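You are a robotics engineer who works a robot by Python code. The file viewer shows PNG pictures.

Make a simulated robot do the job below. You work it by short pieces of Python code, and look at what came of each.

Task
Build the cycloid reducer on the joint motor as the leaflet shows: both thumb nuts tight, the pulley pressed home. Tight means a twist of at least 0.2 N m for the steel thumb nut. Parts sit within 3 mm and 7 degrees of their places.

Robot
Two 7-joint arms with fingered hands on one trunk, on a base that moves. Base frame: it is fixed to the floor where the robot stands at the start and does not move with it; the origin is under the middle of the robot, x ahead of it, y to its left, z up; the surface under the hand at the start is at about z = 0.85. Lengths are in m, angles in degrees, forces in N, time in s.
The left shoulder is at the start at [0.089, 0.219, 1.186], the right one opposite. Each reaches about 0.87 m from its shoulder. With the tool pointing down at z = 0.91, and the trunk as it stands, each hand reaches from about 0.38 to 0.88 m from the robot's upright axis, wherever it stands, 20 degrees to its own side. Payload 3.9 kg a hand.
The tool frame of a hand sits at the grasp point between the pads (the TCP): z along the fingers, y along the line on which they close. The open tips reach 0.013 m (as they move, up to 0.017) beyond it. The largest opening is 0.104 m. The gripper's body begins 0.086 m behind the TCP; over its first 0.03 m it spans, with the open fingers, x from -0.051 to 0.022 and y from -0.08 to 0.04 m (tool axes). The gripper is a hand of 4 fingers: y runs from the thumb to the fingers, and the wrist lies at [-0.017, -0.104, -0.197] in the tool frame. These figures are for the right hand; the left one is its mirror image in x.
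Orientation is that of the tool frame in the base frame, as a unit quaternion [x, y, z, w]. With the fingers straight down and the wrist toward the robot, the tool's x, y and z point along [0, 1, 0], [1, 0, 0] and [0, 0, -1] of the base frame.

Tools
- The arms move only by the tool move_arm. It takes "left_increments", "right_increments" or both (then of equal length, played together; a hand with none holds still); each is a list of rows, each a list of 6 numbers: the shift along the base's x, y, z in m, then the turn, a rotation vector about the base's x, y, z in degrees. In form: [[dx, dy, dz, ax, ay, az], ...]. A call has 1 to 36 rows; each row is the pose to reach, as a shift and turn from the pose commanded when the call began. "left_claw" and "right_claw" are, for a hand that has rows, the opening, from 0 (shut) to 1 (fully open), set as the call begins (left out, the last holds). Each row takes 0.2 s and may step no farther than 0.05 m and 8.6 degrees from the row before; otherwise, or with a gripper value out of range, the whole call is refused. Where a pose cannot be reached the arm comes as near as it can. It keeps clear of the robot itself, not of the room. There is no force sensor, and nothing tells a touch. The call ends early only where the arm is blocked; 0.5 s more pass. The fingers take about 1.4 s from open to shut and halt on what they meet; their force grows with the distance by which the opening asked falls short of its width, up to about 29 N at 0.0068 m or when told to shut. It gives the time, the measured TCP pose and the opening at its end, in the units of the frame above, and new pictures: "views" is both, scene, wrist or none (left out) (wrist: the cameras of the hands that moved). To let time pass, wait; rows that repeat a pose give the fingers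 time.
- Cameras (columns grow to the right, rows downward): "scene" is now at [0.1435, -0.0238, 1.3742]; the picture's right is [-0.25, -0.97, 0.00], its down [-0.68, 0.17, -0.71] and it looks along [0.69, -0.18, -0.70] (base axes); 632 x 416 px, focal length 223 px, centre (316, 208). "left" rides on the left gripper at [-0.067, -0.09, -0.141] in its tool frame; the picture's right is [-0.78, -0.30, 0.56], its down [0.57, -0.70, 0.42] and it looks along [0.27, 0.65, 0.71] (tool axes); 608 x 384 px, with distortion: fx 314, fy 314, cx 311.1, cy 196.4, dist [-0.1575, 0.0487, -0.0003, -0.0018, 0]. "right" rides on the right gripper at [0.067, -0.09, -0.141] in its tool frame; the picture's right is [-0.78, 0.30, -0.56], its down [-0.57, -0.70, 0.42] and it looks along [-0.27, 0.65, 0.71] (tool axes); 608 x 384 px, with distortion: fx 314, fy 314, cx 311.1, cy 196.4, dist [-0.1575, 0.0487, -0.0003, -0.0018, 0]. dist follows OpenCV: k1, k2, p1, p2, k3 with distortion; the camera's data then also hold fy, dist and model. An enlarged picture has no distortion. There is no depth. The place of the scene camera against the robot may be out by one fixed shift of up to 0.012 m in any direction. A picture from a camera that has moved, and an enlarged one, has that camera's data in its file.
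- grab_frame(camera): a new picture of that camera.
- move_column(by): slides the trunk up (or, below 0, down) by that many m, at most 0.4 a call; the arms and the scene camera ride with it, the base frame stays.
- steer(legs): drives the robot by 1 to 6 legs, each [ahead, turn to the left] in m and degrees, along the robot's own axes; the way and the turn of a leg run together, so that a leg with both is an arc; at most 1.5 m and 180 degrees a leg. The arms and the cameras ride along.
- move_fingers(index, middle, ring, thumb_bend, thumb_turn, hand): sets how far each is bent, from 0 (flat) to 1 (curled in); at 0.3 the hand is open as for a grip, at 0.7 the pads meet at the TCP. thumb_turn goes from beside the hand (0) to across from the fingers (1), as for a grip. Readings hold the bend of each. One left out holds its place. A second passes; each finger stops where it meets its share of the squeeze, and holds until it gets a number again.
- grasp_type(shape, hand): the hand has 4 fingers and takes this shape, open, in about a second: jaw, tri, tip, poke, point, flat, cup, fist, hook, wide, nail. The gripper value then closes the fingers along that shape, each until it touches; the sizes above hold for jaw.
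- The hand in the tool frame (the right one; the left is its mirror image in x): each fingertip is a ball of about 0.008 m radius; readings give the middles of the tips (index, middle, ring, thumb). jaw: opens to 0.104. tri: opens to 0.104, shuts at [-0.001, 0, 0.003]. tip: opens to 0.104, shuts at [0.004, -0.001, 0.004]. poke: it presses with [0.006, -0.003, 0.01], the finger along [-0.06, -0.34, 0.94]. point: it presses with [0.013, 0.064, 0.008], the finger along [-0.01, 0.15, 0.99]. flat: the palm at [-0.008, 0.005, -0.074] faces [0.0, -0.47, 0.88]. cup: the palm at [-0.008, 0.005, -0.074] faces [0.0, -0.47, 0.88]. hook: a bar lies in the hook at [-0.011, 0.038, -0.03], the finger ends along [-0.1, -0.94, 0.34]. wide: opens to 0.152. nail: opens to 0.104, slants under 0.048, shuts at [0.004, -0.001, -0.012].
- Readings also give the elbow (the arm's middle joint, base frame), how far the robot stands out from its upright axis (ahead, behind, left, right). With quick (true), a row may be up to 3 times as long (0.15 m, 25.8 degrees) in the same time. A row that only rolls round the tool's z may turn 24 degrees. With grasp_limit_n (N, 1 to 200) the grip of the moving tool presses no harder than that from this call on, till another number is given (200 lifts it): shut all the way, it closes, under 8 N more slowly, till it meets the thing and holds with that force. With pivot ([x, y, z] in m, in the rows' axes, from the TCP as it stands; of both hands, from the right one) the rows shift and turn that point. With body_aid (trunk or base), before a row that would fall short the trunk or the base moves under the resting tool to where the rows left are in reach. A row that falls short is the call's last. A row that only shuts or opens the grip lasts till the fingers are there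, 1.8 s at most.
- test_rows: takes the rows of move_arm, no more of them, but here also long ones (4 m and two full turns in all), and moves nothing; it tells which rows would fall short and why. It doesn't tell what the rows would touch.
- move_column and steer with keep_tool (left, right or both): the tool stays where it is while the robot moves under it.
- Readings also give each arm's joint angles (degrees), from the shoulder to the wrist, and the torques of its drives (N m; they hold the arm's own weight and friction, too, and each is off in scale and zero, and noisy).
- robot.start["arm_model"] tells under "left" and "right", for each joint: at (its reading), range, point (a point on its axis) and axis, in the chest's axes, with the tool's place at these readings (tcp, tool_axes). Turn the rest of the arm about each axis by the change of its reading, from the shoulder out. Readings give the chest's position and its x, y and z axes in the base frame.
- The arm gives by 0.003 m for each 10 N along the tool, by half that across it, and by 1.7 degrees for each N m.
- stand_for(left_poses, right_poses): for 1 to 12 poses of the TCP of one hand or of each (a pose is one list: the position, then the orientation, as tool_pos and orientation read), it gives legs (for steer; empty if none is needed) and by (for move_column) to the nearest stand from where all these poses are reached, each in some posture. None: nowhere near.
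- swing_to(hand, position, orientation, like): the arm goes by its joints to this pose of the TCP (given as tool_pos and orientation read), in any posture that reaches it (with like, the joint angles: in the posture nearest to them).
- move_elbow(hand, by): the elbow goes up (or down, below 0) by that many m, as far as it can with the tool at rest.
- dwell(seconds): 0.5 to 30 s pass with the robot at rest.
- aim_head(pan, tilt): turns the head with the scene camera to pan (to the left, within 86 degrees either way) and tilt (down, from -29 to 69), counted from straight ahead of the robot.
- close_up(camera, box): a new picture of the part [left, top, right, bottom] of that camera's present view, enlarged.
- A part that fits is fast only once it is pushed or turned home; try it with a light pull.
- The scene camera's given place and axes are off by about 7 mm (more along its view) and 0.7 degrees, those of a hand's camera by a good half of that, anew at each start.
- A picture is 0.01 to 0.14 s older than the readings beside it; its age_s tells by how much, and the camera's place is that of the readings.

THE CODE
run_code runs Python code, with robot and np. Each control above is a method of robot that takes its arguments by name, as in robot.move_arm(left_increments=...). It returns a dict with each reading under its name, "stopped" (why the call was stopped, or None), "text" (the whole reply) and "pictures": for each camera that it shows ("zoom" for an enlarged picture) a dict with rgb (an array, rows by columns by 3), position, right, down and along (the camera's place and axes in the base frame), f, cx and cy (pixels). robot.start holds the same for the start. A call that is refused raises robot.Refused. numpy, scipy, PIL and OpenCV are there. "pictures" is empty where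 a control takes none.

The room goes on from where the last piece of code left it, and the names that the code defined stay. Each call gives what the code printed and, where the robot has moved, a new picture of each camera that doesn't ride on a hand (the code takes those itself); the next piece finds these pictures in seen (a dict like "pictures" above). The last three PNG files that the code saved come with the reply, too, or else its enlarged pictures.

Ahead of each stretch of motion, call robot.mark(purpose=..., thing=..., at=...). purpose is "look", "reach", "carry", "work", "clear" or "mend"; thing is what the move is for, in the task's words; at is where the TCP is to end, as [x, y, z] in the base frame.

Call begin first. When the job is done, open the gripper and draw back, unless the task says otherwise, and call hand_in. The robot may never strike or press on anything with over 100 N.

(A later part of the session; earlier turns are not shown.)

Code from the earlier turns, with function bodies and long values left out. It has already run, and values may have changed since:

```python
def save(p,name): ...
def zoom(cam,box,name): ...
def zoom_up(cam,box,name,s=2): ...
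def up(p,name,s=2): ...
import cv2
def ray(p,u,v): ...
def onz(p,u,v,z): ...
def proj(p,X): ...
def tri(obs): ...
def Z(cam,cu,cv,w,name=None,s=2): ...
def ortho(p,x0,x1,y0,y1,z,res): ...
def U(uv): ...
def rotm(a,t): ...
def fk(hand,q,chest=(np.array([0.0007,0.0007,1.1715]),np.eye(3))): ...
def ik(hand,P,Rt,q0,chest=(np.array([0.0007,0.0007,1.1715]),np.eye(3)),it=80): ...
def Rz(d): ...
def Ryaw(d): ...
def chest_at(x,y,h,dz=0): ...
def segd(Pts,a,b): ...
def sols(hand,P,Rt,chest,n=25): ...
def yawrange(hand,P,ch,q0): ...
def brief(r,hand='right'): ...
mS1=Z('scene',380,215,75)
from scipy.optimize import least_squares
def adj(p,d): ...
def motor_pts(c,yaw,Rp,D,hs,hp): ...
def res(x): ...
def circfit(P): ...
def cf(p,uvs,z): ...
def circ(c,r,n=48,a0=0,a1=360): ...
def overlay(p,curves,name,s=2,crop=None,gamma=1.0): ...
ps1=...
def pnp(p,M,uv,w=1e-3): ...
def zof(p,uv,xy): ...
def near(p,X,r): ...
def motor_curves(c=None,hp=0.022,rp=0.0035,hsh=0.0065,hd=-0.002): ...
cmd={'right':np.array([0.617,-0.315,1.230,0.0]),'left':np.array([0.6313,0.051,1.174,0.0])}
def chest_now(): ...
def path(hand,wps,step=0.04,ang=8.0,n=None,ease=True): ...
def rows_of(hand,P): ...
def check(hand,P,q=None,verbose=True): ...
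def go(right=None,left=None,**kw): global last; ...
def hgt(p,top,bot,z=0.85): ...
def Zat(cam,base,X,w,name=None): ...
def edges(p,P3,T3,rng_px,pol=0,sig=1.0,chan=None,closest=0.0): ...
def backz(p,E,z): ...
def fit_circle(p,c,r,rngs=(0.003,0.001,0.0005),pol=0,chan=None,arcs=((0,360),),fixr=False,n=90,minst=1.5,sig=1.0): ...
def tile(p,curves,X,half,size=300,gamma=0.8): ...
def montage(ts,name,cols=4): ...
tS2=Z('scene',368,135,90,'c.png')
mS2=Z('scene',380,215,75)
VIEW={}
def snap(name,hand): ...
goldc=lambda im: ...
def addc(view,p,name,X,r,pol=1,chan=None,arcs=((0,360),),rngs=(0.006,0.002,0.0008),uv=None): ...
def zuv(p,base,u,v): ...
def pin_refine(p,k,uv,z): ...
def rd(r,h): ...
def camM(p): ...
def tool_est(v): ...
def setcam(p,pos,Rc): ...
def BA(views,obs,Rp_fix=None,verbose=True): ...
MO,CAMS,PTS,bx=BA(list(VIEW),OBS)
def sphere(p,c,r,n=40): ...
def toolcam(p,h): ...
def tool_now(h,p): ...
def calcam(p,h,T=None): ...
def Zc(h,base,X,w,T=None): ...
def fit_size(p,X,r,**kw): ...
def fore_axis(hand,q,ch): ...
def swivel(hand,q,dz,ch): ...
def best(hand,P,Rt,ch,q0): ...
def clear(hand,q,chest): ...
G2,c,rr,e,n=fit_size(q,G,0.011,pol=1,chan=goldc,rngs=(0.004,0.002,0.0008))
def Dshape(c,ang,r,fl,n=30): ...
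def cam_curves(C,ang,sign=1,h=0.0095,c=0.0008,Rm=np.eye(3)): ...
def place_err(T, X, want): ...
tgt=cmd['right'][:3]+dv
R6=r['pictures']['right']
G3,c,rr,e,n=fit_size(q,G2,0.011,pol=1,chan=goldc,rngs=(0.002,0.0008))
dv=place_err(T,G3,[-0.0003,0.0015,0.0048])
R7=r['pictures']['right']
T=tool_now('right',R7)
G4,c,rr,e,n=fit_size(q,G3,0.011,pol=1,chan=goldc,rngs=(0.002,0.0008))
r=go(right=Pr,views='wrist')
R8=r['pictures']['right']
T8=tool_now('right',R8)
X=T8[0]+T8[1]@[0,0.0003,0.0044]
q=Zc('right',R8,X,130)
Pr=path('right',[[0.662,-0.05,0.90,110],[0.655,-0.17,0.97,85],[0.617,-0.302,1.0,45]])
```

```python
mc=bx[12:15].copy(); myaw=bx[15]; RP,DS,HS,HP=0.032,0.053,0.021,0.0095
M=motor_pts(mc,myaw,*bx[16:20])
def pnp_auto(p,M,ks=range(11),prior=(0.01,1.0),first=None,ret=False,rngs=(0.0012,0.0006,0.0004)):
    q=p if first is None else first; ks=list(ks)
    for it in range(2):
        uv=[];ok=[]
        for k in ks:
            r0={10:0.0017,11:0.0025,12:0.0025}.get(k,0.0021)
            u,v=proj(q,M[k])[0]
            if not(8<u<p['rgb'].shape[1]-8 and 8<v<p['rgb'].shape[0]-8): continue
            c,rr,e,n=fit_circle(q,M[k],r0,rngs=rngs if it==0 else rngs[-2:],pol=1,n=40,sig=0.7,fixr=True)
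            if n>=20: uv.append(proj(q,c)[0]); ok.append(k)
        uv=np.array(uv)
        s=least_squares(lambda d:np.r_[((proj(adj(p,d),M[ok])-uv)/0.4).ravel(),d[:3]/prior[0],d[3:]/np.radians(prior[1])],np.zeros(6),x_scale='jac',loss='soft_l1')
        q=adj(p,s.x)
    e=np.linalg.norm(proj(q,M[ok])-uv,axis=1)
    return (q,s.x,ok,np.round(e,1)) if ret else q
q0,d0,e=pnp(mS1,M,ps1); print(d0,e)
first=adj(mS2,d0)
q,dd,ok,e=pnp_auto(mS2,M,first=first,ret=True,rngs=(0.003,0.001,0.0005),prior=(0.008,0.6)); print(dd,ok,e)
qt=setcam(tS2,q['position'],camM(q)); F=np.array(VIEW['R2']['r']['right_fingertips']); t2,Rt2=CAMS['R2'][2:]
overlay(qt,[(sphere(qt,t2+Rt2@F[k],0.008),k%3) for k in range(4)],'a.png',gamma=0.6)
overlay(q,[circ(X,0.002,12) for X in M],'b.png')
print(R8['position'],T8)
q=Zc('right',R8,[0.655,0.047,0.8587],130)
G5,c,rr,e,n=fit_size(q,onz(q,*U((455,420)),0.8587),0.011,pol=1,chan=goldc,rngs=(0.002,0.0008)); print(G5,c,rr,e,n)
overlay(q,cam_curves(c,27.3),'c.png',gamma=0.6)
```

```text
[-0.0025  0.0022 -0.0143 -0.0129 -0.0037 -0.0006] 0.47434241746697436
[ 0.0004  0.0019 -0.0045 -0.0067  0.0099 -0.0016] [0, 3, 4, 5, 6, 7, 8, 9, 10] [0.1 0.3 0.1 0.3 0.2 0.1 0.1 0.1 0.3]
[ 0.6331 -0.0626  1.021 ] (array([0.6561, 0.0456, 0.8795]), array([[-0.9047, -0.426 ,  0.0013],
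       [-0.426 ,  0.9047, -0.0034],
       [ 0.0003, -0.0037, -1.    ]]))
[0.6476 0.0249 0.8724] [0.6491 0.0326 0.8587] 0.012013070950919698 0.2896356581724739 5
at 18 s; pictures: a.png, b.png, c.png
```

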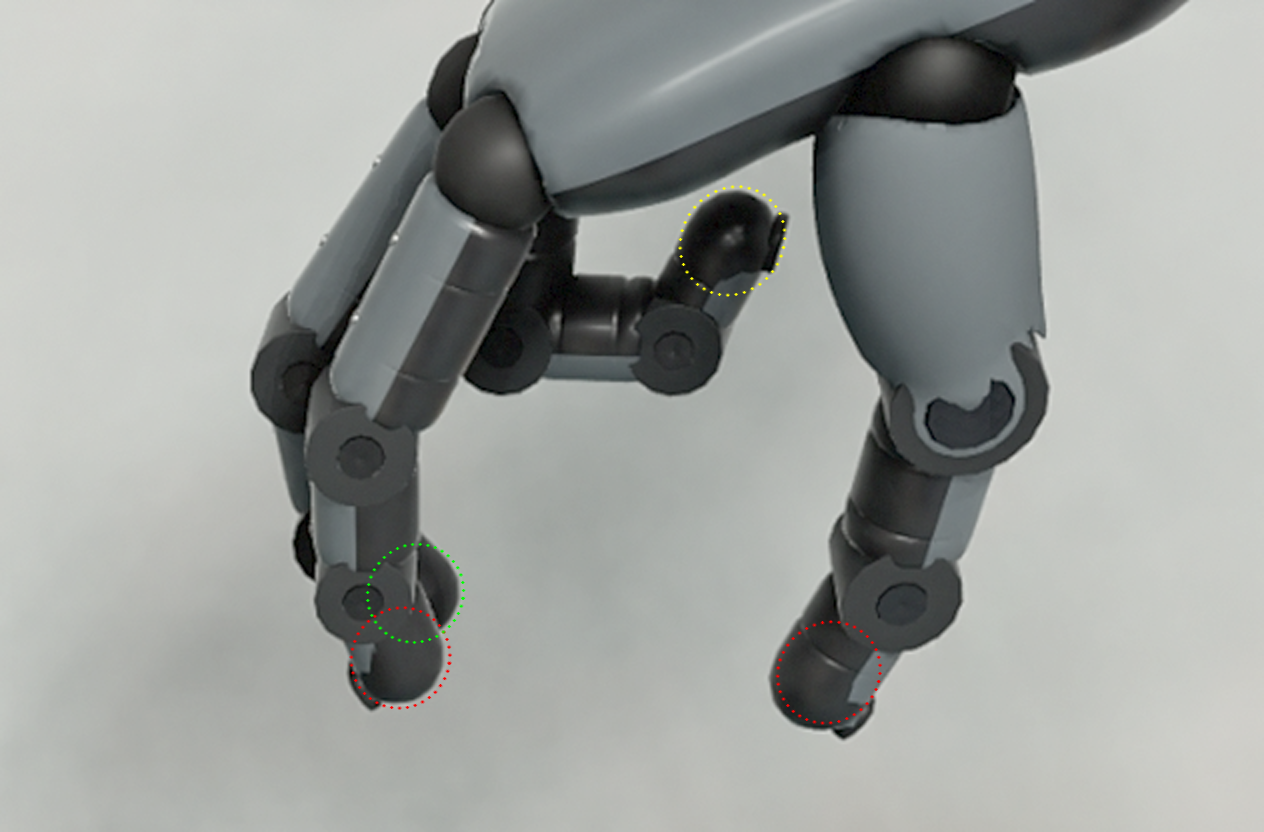

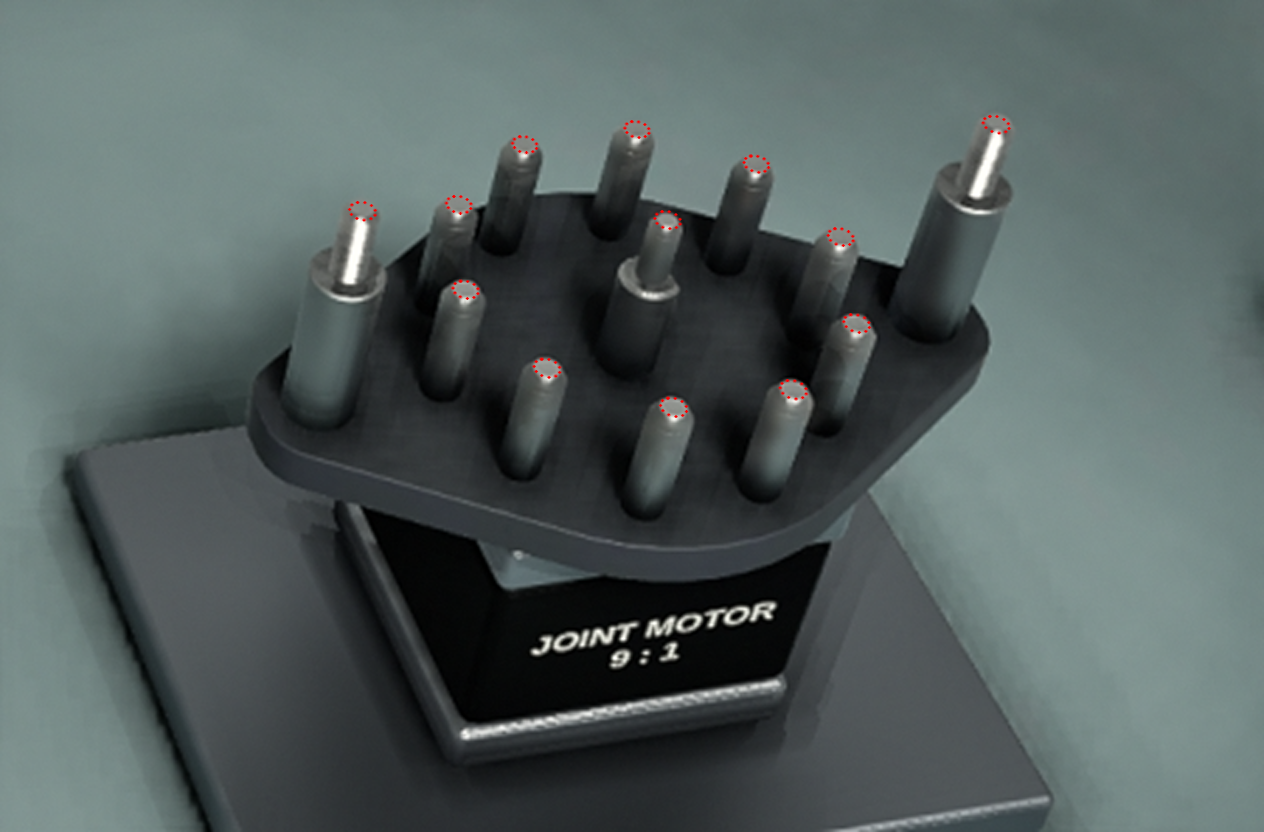

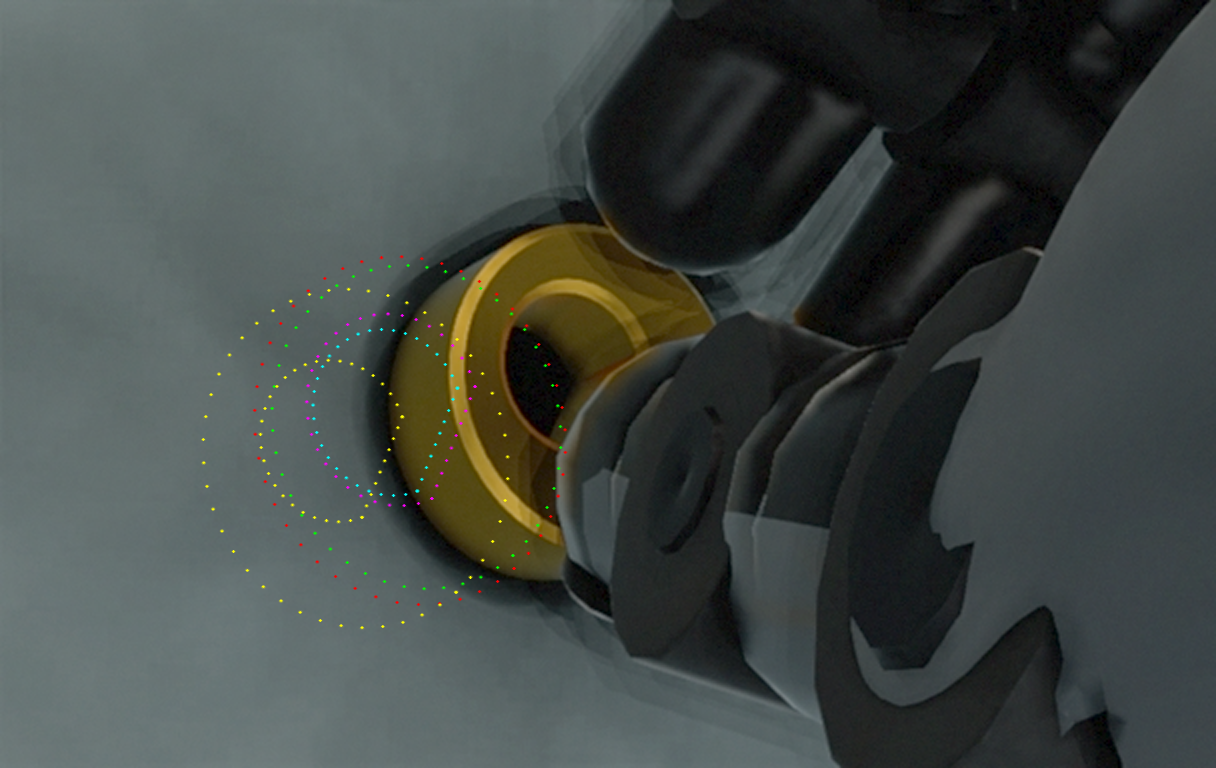

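```python
G5,c,rr,e,n=fit_size(q,onz(q,*U((600,385)),0.8587),0.011,pol=1,chan=goldc,rngs=(0.002,0.0008)); print(G5,c,rr,e,n)
robot.mark(purpose='mend',thing='gold cam (slipped out)',at=[float(c[0]),float(c[1]),0.862])
dv=place_err(T8,c,[-0.0003,0.0012,0.0022]); print(dv); tgt=cmd['right'][:3]+dv
Pr=np.array([np.r_[tgt[:2],0.880,115],np.r_[tgt[:2],0.879,115],np.r_[tgt[:2],0.873,115],np.r_[tgt[:2],0.867,115],np.r_[tgt,115]])
r=go(right=Pr,right_claw=0.32,views='wrist'); print(r['right_fingertips']); R9=r['pictures']['right']
T=tool_now('right',R9); q=Zc('right',R9,c,130)
G6,c,rr,e,n=fit_size(q,c,0.011,pol=1,chan=goldc,rngs=(0.002,0.0008)); print(T[0],G6,c,rr,e,n,'in tool',T[1].T@(G6-T[0]))
overlay(q,cam_curves(G6,27.3),'a.png',gamma=0.6)
gl=Z('left',590,162,90); overlay(gl,[],'b.png',gamma=0.6)
```

```text
[0.6548 0.0452 0.8589] [0.6548 0.0453 0.8587] 0.01101392396074061 0.019122543896739168 50
[-0.001  -0.0015 -0.0186]
right t 19.5 cmd [  0.654    0.0425   0.8614 115.    ] read-cmd mm [1.  1.4 1.8] fk-cmd [ 0.6 -0.8  0.4] rot [-0.2  -0.16  0.41] grip 0.0323 chest [0.0985, -0.0007, 1.061]
   q [64.5, 25.9, -41.5, 81.8, 94.9, -90.3, -54.3] tau [13.25, 3.62, 5.45, 3.68, -0.02, -0.03, 0.08]
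[[0.0097, 0.0237, 0.0034], [-0.0115, 0.0243, 0.004], [-0.0299, -0.0069, -0.0539], [0.0004, -0.0258, 0.0026]]
[0.6547 0.044  0.8626] [0.6543 0.0455 0.8587] [0.6543 0.0455 0.8587] 0.010999938431640644 0.029173939270049284 82 in tool [-0.0002  0.0015  0.0039]
at 20 s; pictures: scene, a.png, b.png
```

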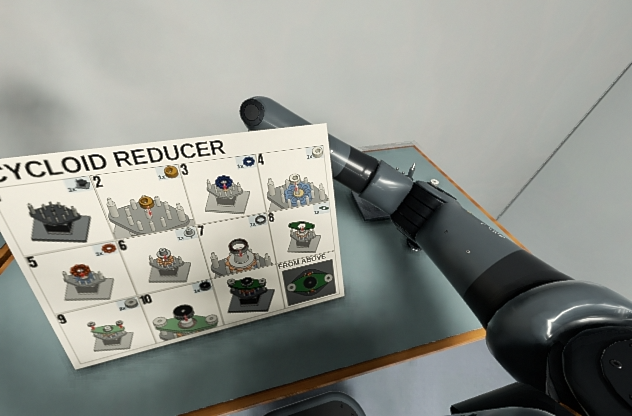

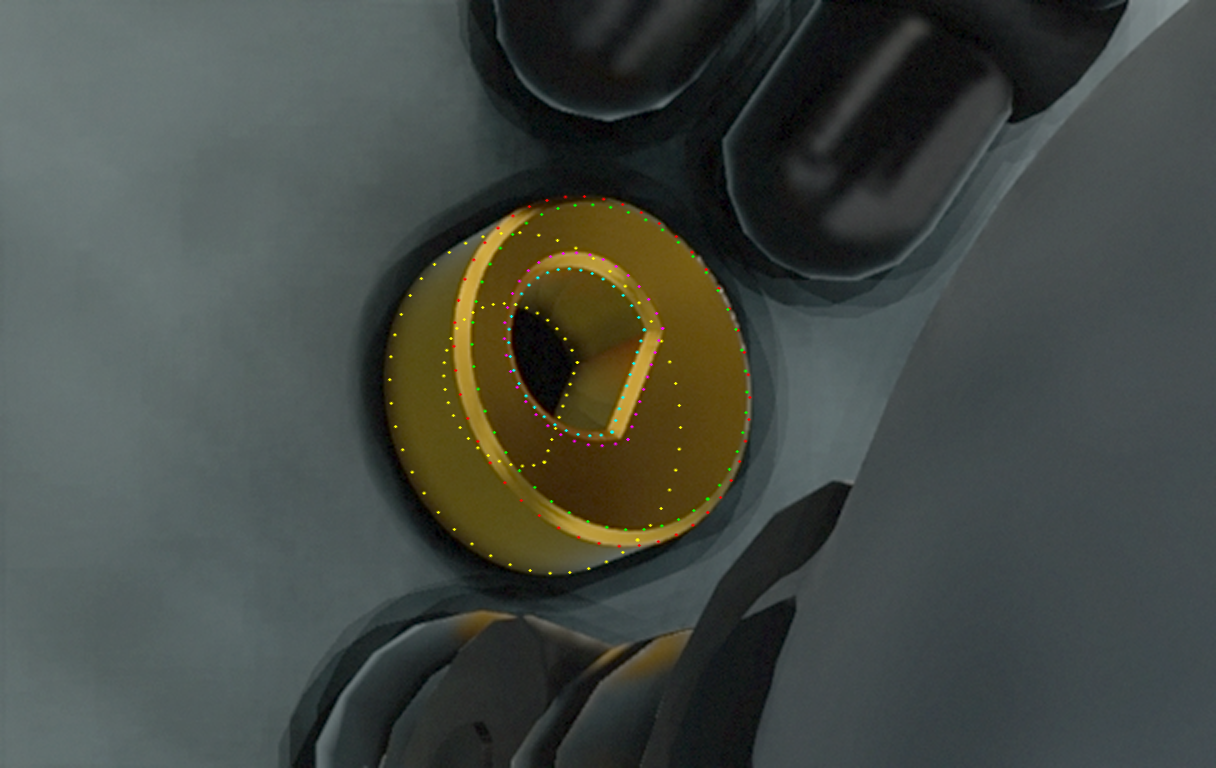

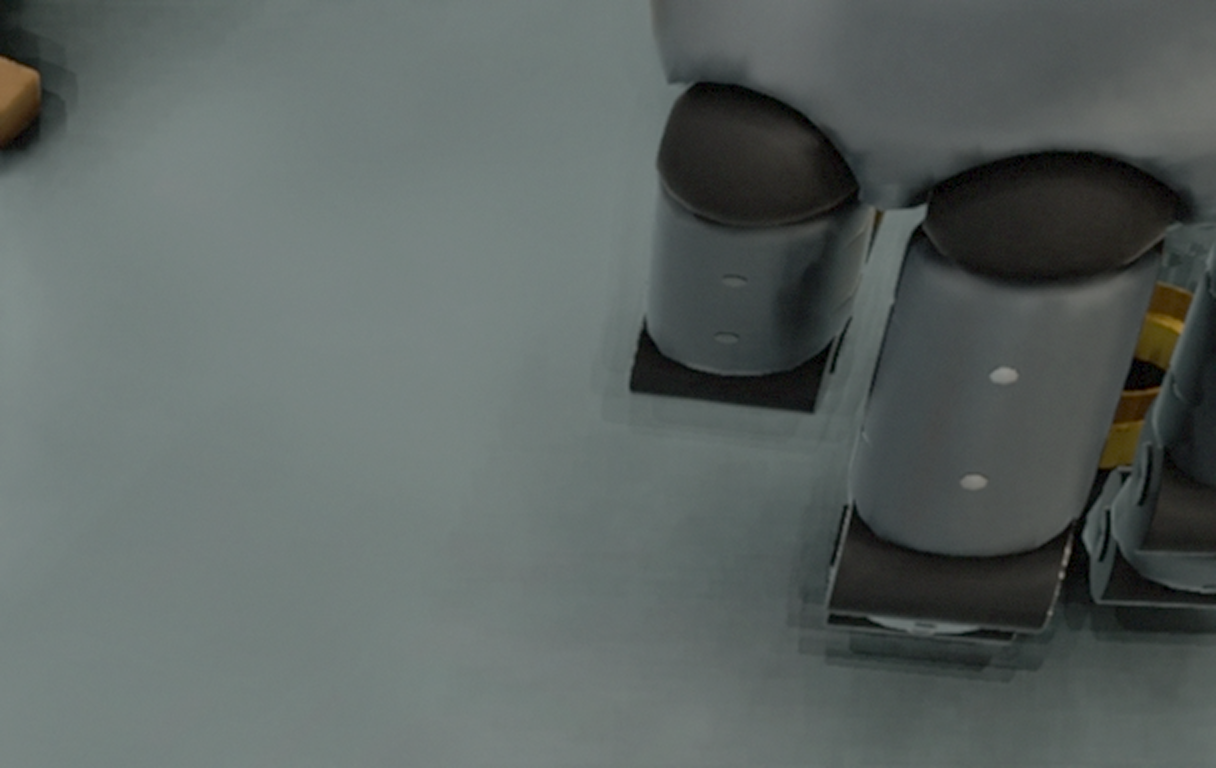

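```python
def look_cam(X,name='a.png',ang=27.3,chan=goldc,sign=1,w=130,h='right',arcs=((0,360),)):
    global T,q
    p=robot.grab_frame(camera=h)['pictures'][h]; T=tool_now(h,p); q=Zc(h,p,X,w)
    G,c,rr,e,n=fit_size(q,X,0.011,pol=1,chan=chan,rngs=(0.002,0.0008),arcs=arcs); print('tool',T[0],'cam',G,round(rr*1e3,2),n,'in tool',T[1].T@(G-T[0]))
    overlay(q,cam_curves(G,ang,sign),name,gamma=0.6); return G
r=go(right=[cmd['right']+[0,0,0.0005,0]]*5,right_claw=0.0,grasp_limit_n=5); print(r['right_fingertips'],r['right_bend'])
G7=look_cam(G6)
```

```text
right t 21.0 cmd [  0.654    0.0425   0.8619 115.    ] read-cmd mm [2.4 1.2 0.1] fk-cmd [ 1.9 -2.1  0. ] rot [-0.31 -0.19  0.29] grip 0.0123 chest [0.0988, -0.0012, 1.0608]
   q [64.7, 25.9, -41.6, 81.6, 94.8, -90.4, -54.2] tau [13.43, 1.83, 5.3, 3.82, 0.32, 0.54, -0.04]
[[0.0082, 0.0134, 0.0039], [-0.0107, 0.0126, 0.0041], [-0.0296, -0.0077, -0.0567], [-0.0002, -0.0183, 0.003]] [0.67, 0.67, 0.97, 0.63, 1.0]
tool [0.6559 0.0445 0.8625] cam [0.6573 0.0431 0.8589] 11.02 39 in tool [-0.0007 -0.0018  0.0036]
at 21 s; pictures: scene, a.png
```

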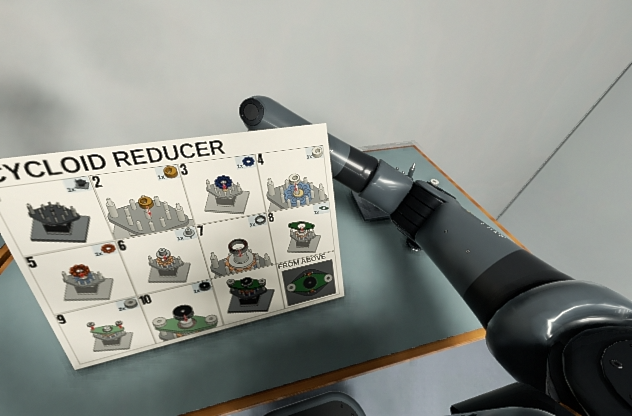

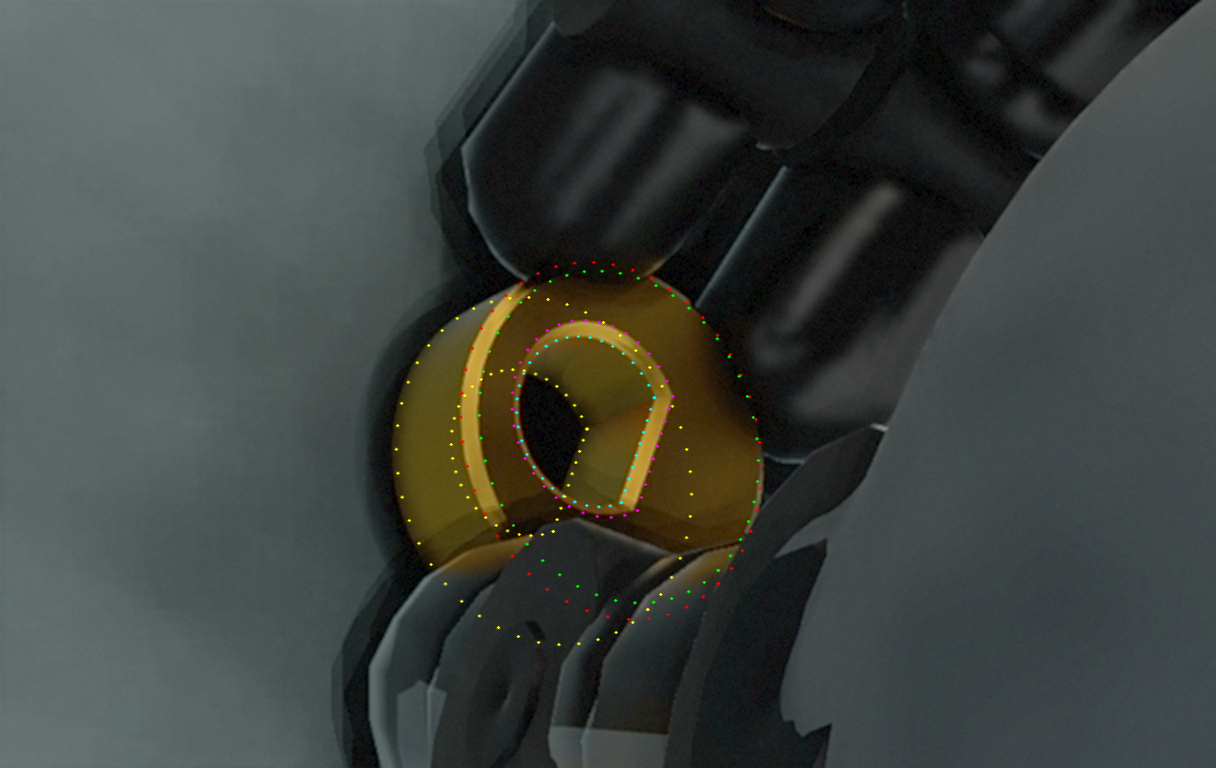

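```python
robot.mark(purpose='carry',thing='gold cam',at=[0.617,-0.303,0.94])
c0=cmd['right'].copy(); Xt=T[1].T@(G7-T[0])
r=go(right=[c0+[0,0,z,0] for z in (0.002,0.005,0.009,0.013)]); print(r['right_fingertips'],r['right_bend'])
G8=look_cam(G7+[0,0,0.011])
```

```text
right t 22.3 cmd [  0.654    0.0425   0.8749 115.    ] read-cmd mm [ 0.8  0.9 -0.4] fk-cmd [ 0.7  0.8 -0. ] rot [-0.11 -0.02  0.29] grip 0.0114 chest [0.0986, 0.0011, 1.0625]
   q [65.4, 26.0, -40.8, 81.8, 95.5, -91.2, -53.4] tau [16.49, 3.95, 8.03, 4.35, 0.13, 0.33, 0.11]
[[0.0082, 0.0134, 0.0039], [-0.0109, 0.0119, 0.0043], [-0.0303, -0.0058, -0.0623], [0.0005, -0.0183, 0.0029]] [0.66, 0.67, 1.0, 0.65, 1.0]
tool [0.6554 0.0439 0.874 ] cam [0.6564 0.0425 0.8704] 11.04 34 in tool [-0.0003 -0.0017  0.0036]
at 22 s; pictures: scene, a.png
```

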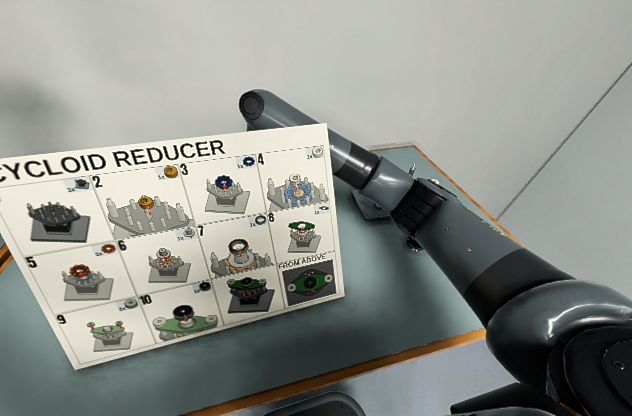

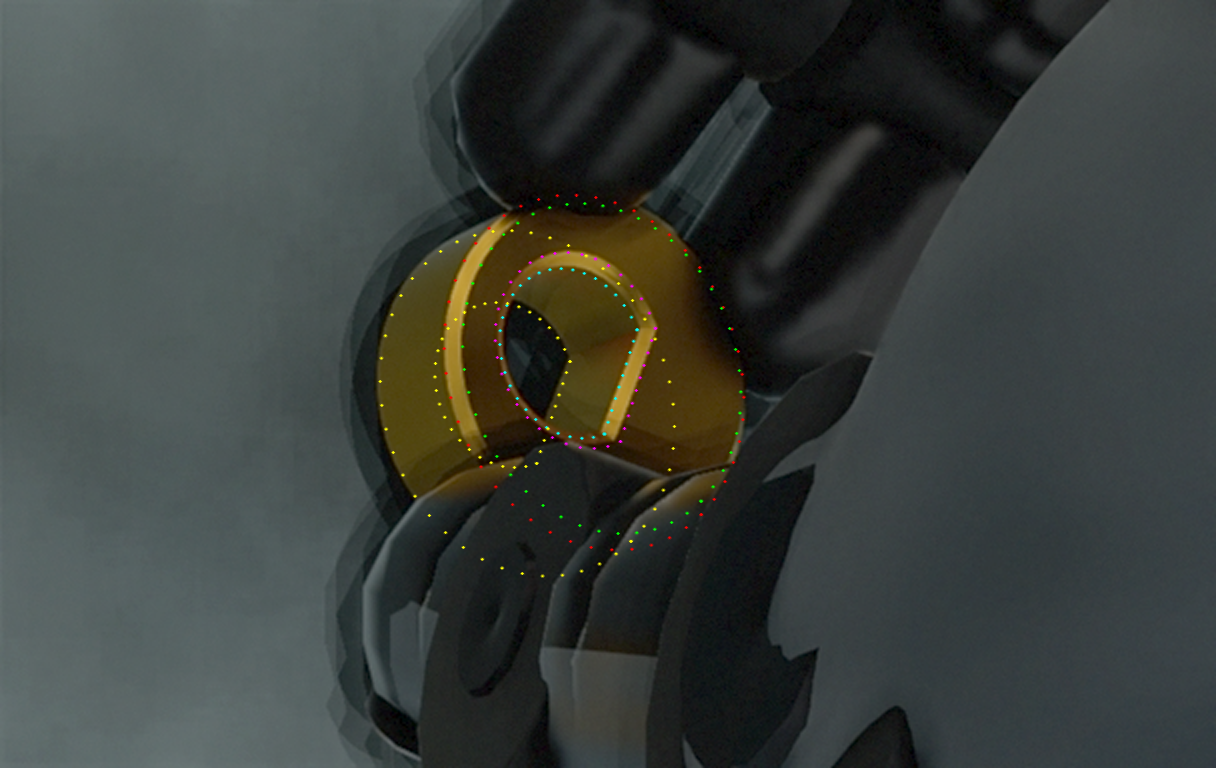

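```python
Pr=path('right',[[0.661,-0.04,0.895,110],[0.655,-0.17,0.97,85],[0.617,-0.302,0.995,45]],step=0.032); check('right',Pr)
r=go(right=Pr,views='wrist'); print(r['right_fingertips']); R10=r['pictures']['right']; snap('R10','right'); VIEW['R10']['pic']=R10
T=tool_now('right',R10); X=T[0]+T[1]@[-0.0003,-0.0017,0.0036]
qc=Zc('right',R10,X,110); qm=Zc('right',R10,mc,230)
Sx=robot.grab_frame(camera='scene')['pictures']['scene']; u,v=proj(adj(Sx,dd),mc+[0,0,0.012])[0]; sm=Z('scene',u,v,85)
overlay(qc,cam_curves(X,27.3-70),'a.png',gamma=0.6); overlay(qm,[circ(x,0.002,12) for x in M],'b.png'); overlay(adj(sm,dd),[circ(x,0.002,12) for x in M]+cam_curves(X,27.3-70)[:3],'c.png')
```

```text
right 14 rows; min clearance {'fore': 0.067, 'wrist': 0.106, 'upper': 0.168, 'hand': 0.137, 'cam': 0.106, 'low': 0.973, 'motor': 0.082} end q [ 24.  81.   3. 117. 101. -80.  -7.] elbow [ 0.2556 -0.5002  1.0424]
right t 25.6 cmd [ 0.617 -0.302  0.995 45.   ] read-cmd mm [2.2 1.2 0.3] fk-cmd [ 0.2 -0.5  1.4] rot [-0.11  0.04 -0.03] grip 0.0 chest [0.0976, -0.0001, 1.0607]
   q [24.9, 82.1, 2.0, 116.7, 101.3, -78.8, -7.0] tau [9.57, 10.3, 7.91, -0.17, -0.51, 0.63, -0.01]
[[0.0069, 0.0039, 0.0047], [-0.0109, 0.003, 0.0025], [-0.0297, -0.0067, -0.0557], [-0.0004, -0.0057, 0.0035]]
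at 28 s; pictures: scene, a.png, b.png, c.png
```

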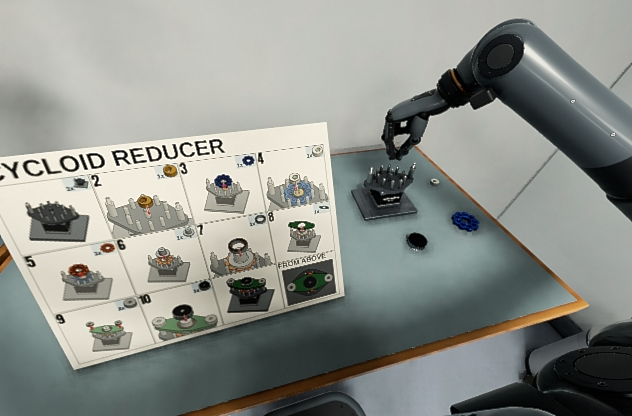

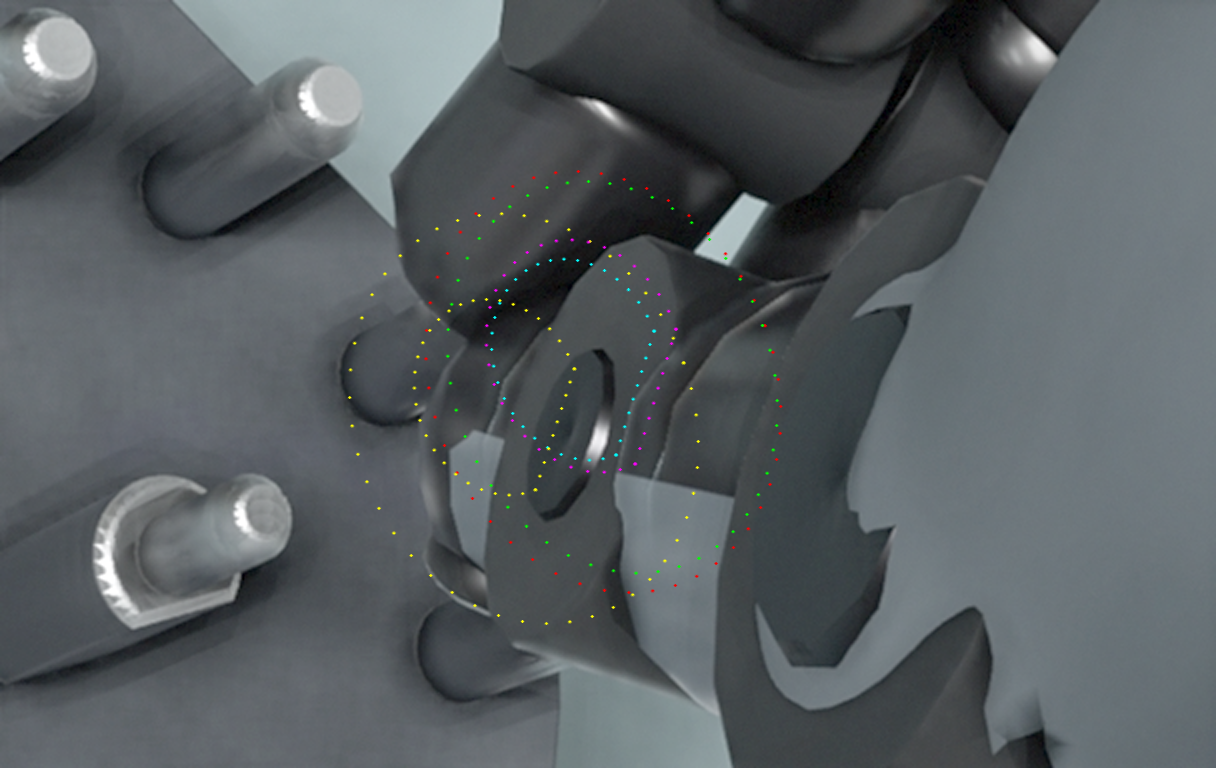

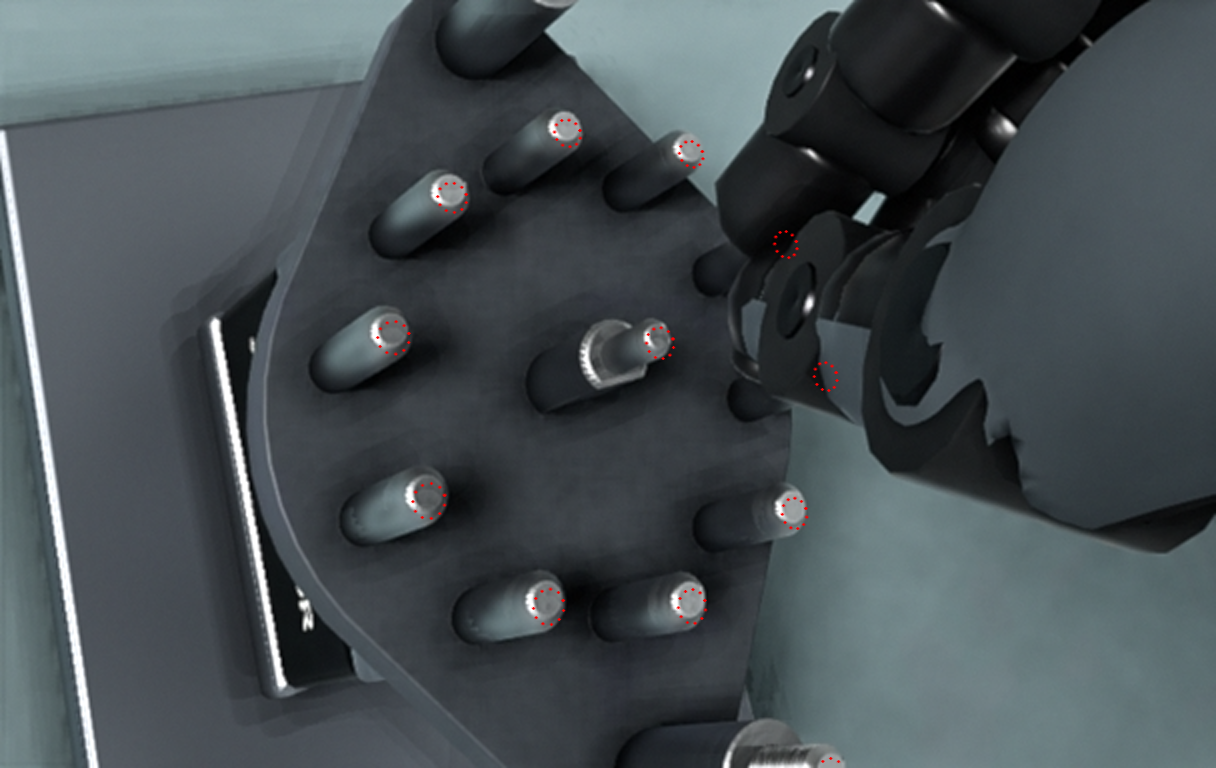

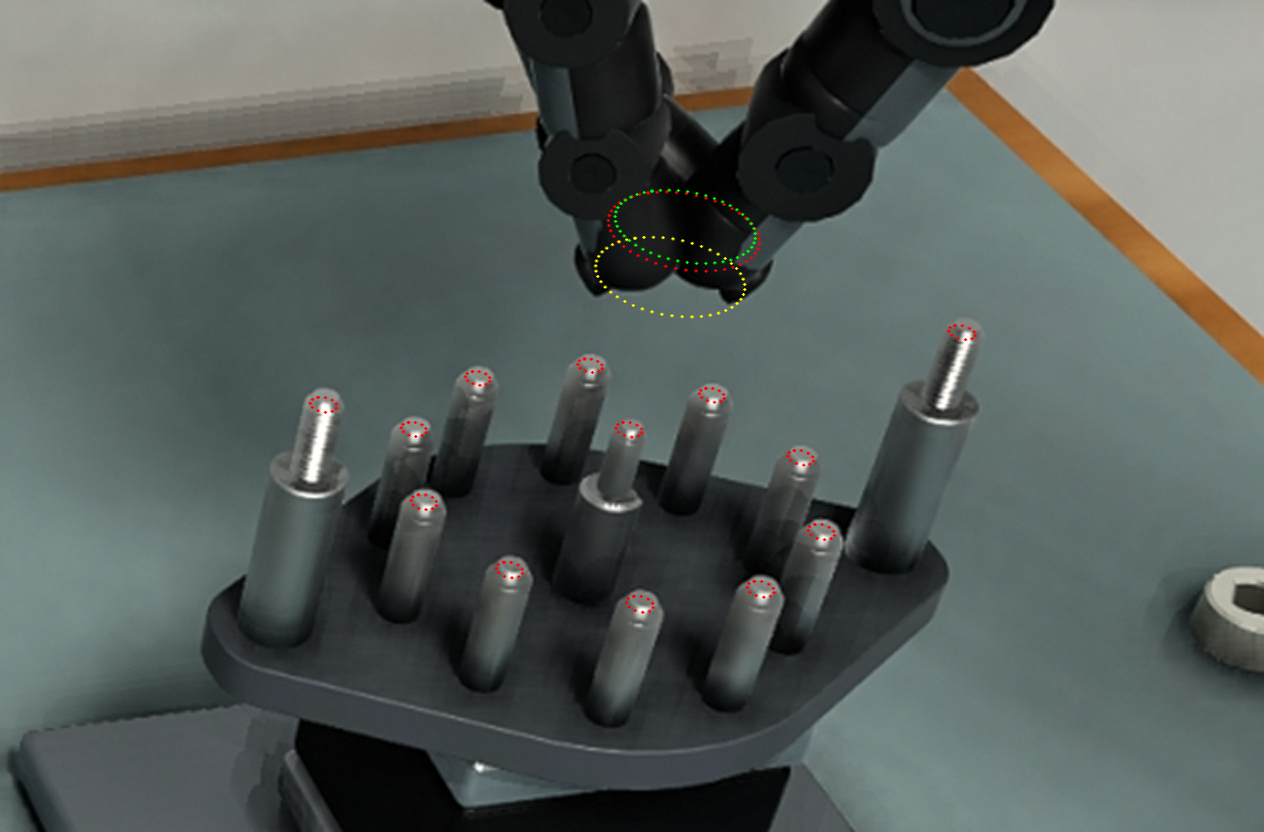

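```python
Rx=robot.grab_frame(camera='right')['pictures']['right']; Lx=robot.grab_frame(camera='left')['pictures']['left']
up(Rx,'a.png'); up(Lx,'b.png'); Sx=robot.grab_frame(camera='scene')['pictures']['scene']; up(Sx,'c.png')
```

```text
at 28 s; pictures: a.png, b.png, c.png
```

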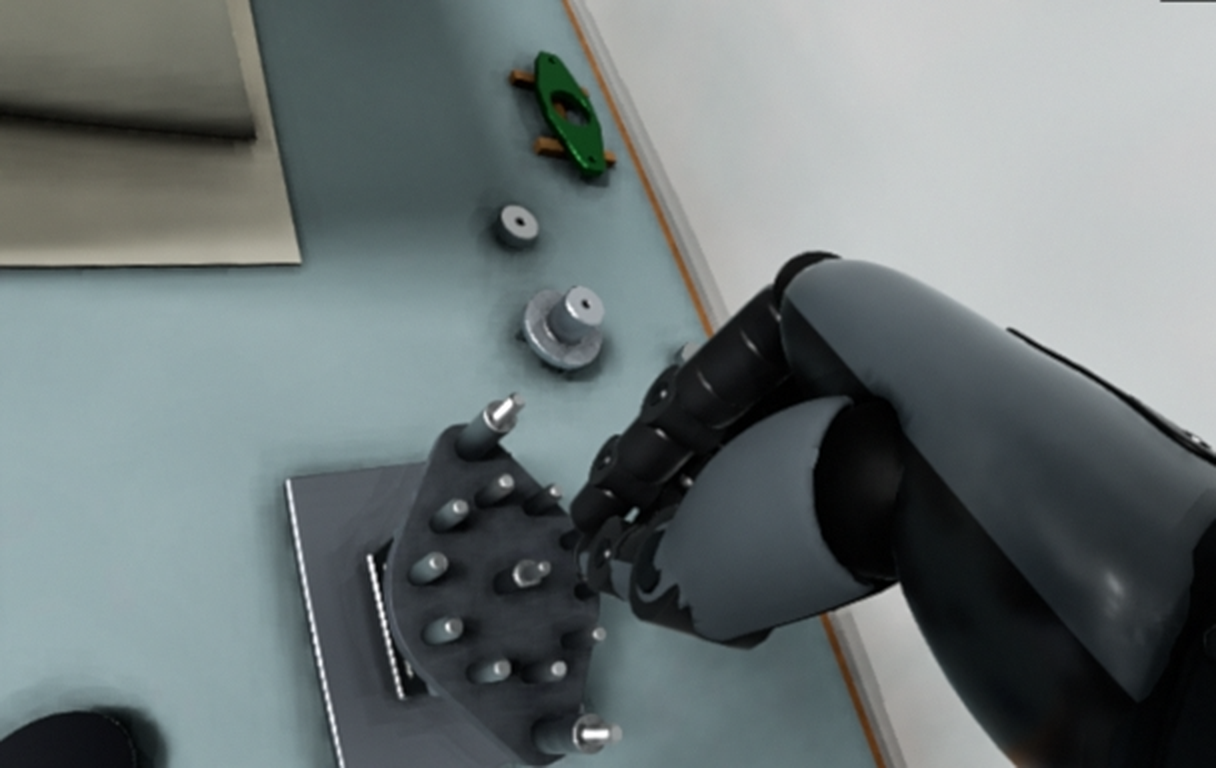

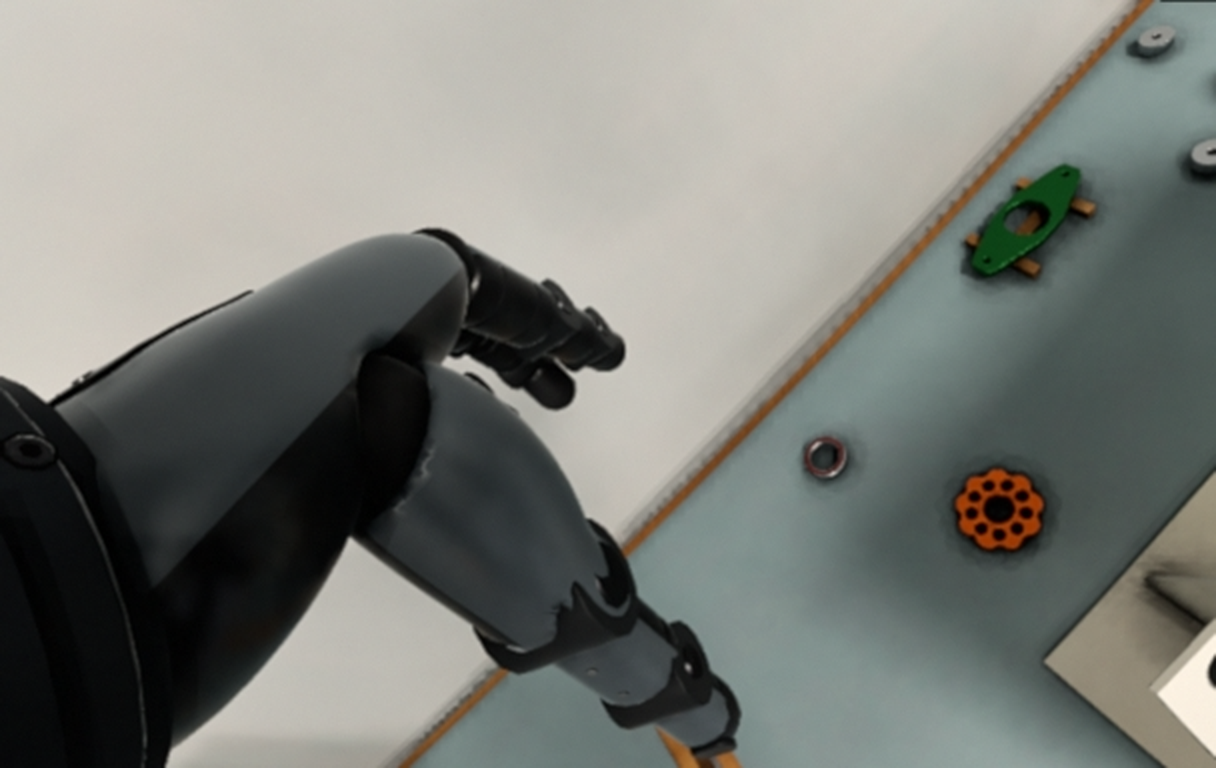

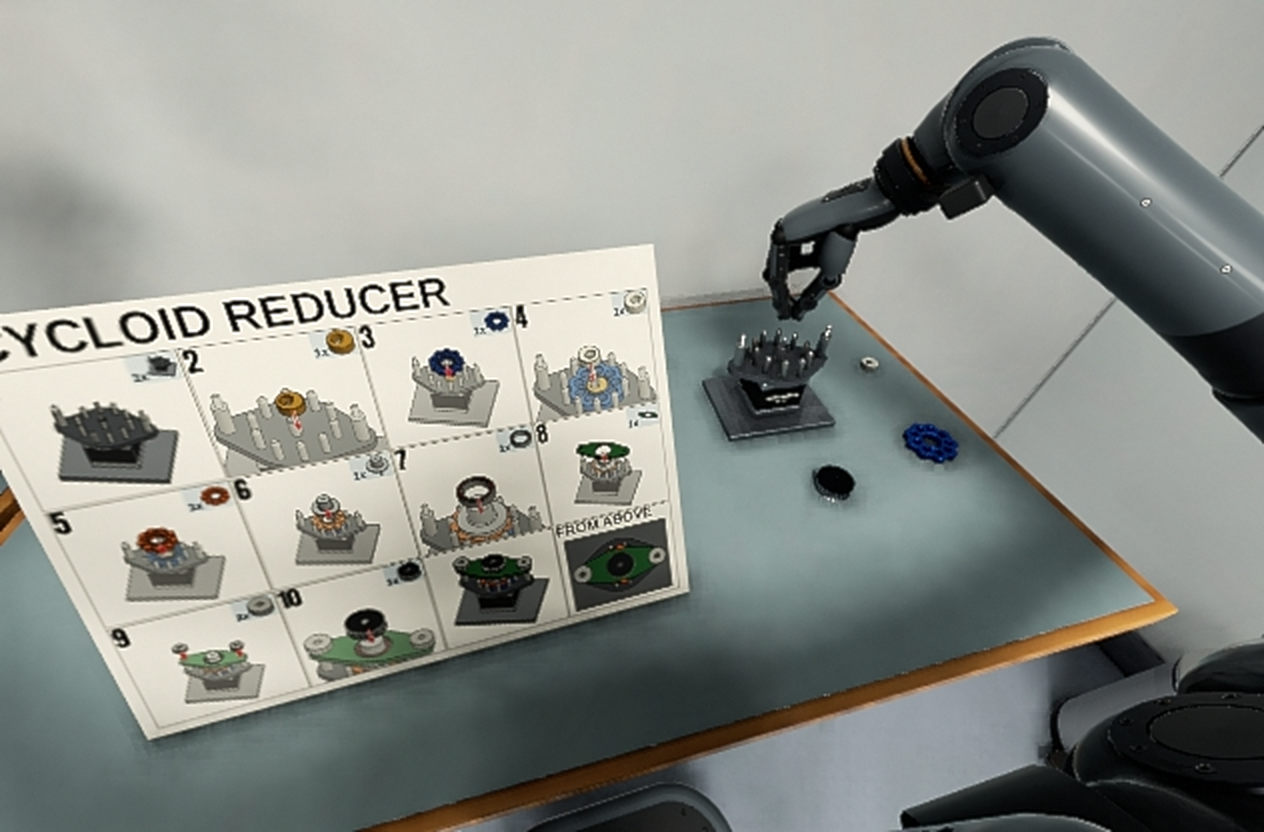

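```python
Z('scene',400,180,150,'a.png'); Z('right',360,330,260,'b.png'); Z('scene',470,350,300,'c.png')
for p in (Rx,Lx,Sx):
    im=p['rgb'].astype(int); hsv=cv2.cvtColor(p['rgb'],cv2.COLOR_RGB2HSV); m=((hsv[...,0]>=18)&(hsv[...,0]<=28)&(hsv[...,1]>170)&(hsv[...,2]>50)).astype(np.uint8)
    n,l,s_,c_=cv2.connectedComponentsWithStats(m); print([(np.round(c_[i]),s_[i,4]) for i in range(1,n) if s_[i,4]>3])
```

```text
[(array([278.,  54.]), np.int32(4))]
[]
[(array([170., 171.]), np.int32(72)), (array([145., 201.]), np.int32(65))]
at 28 s; pictures: a.png, b.png, c.png
```

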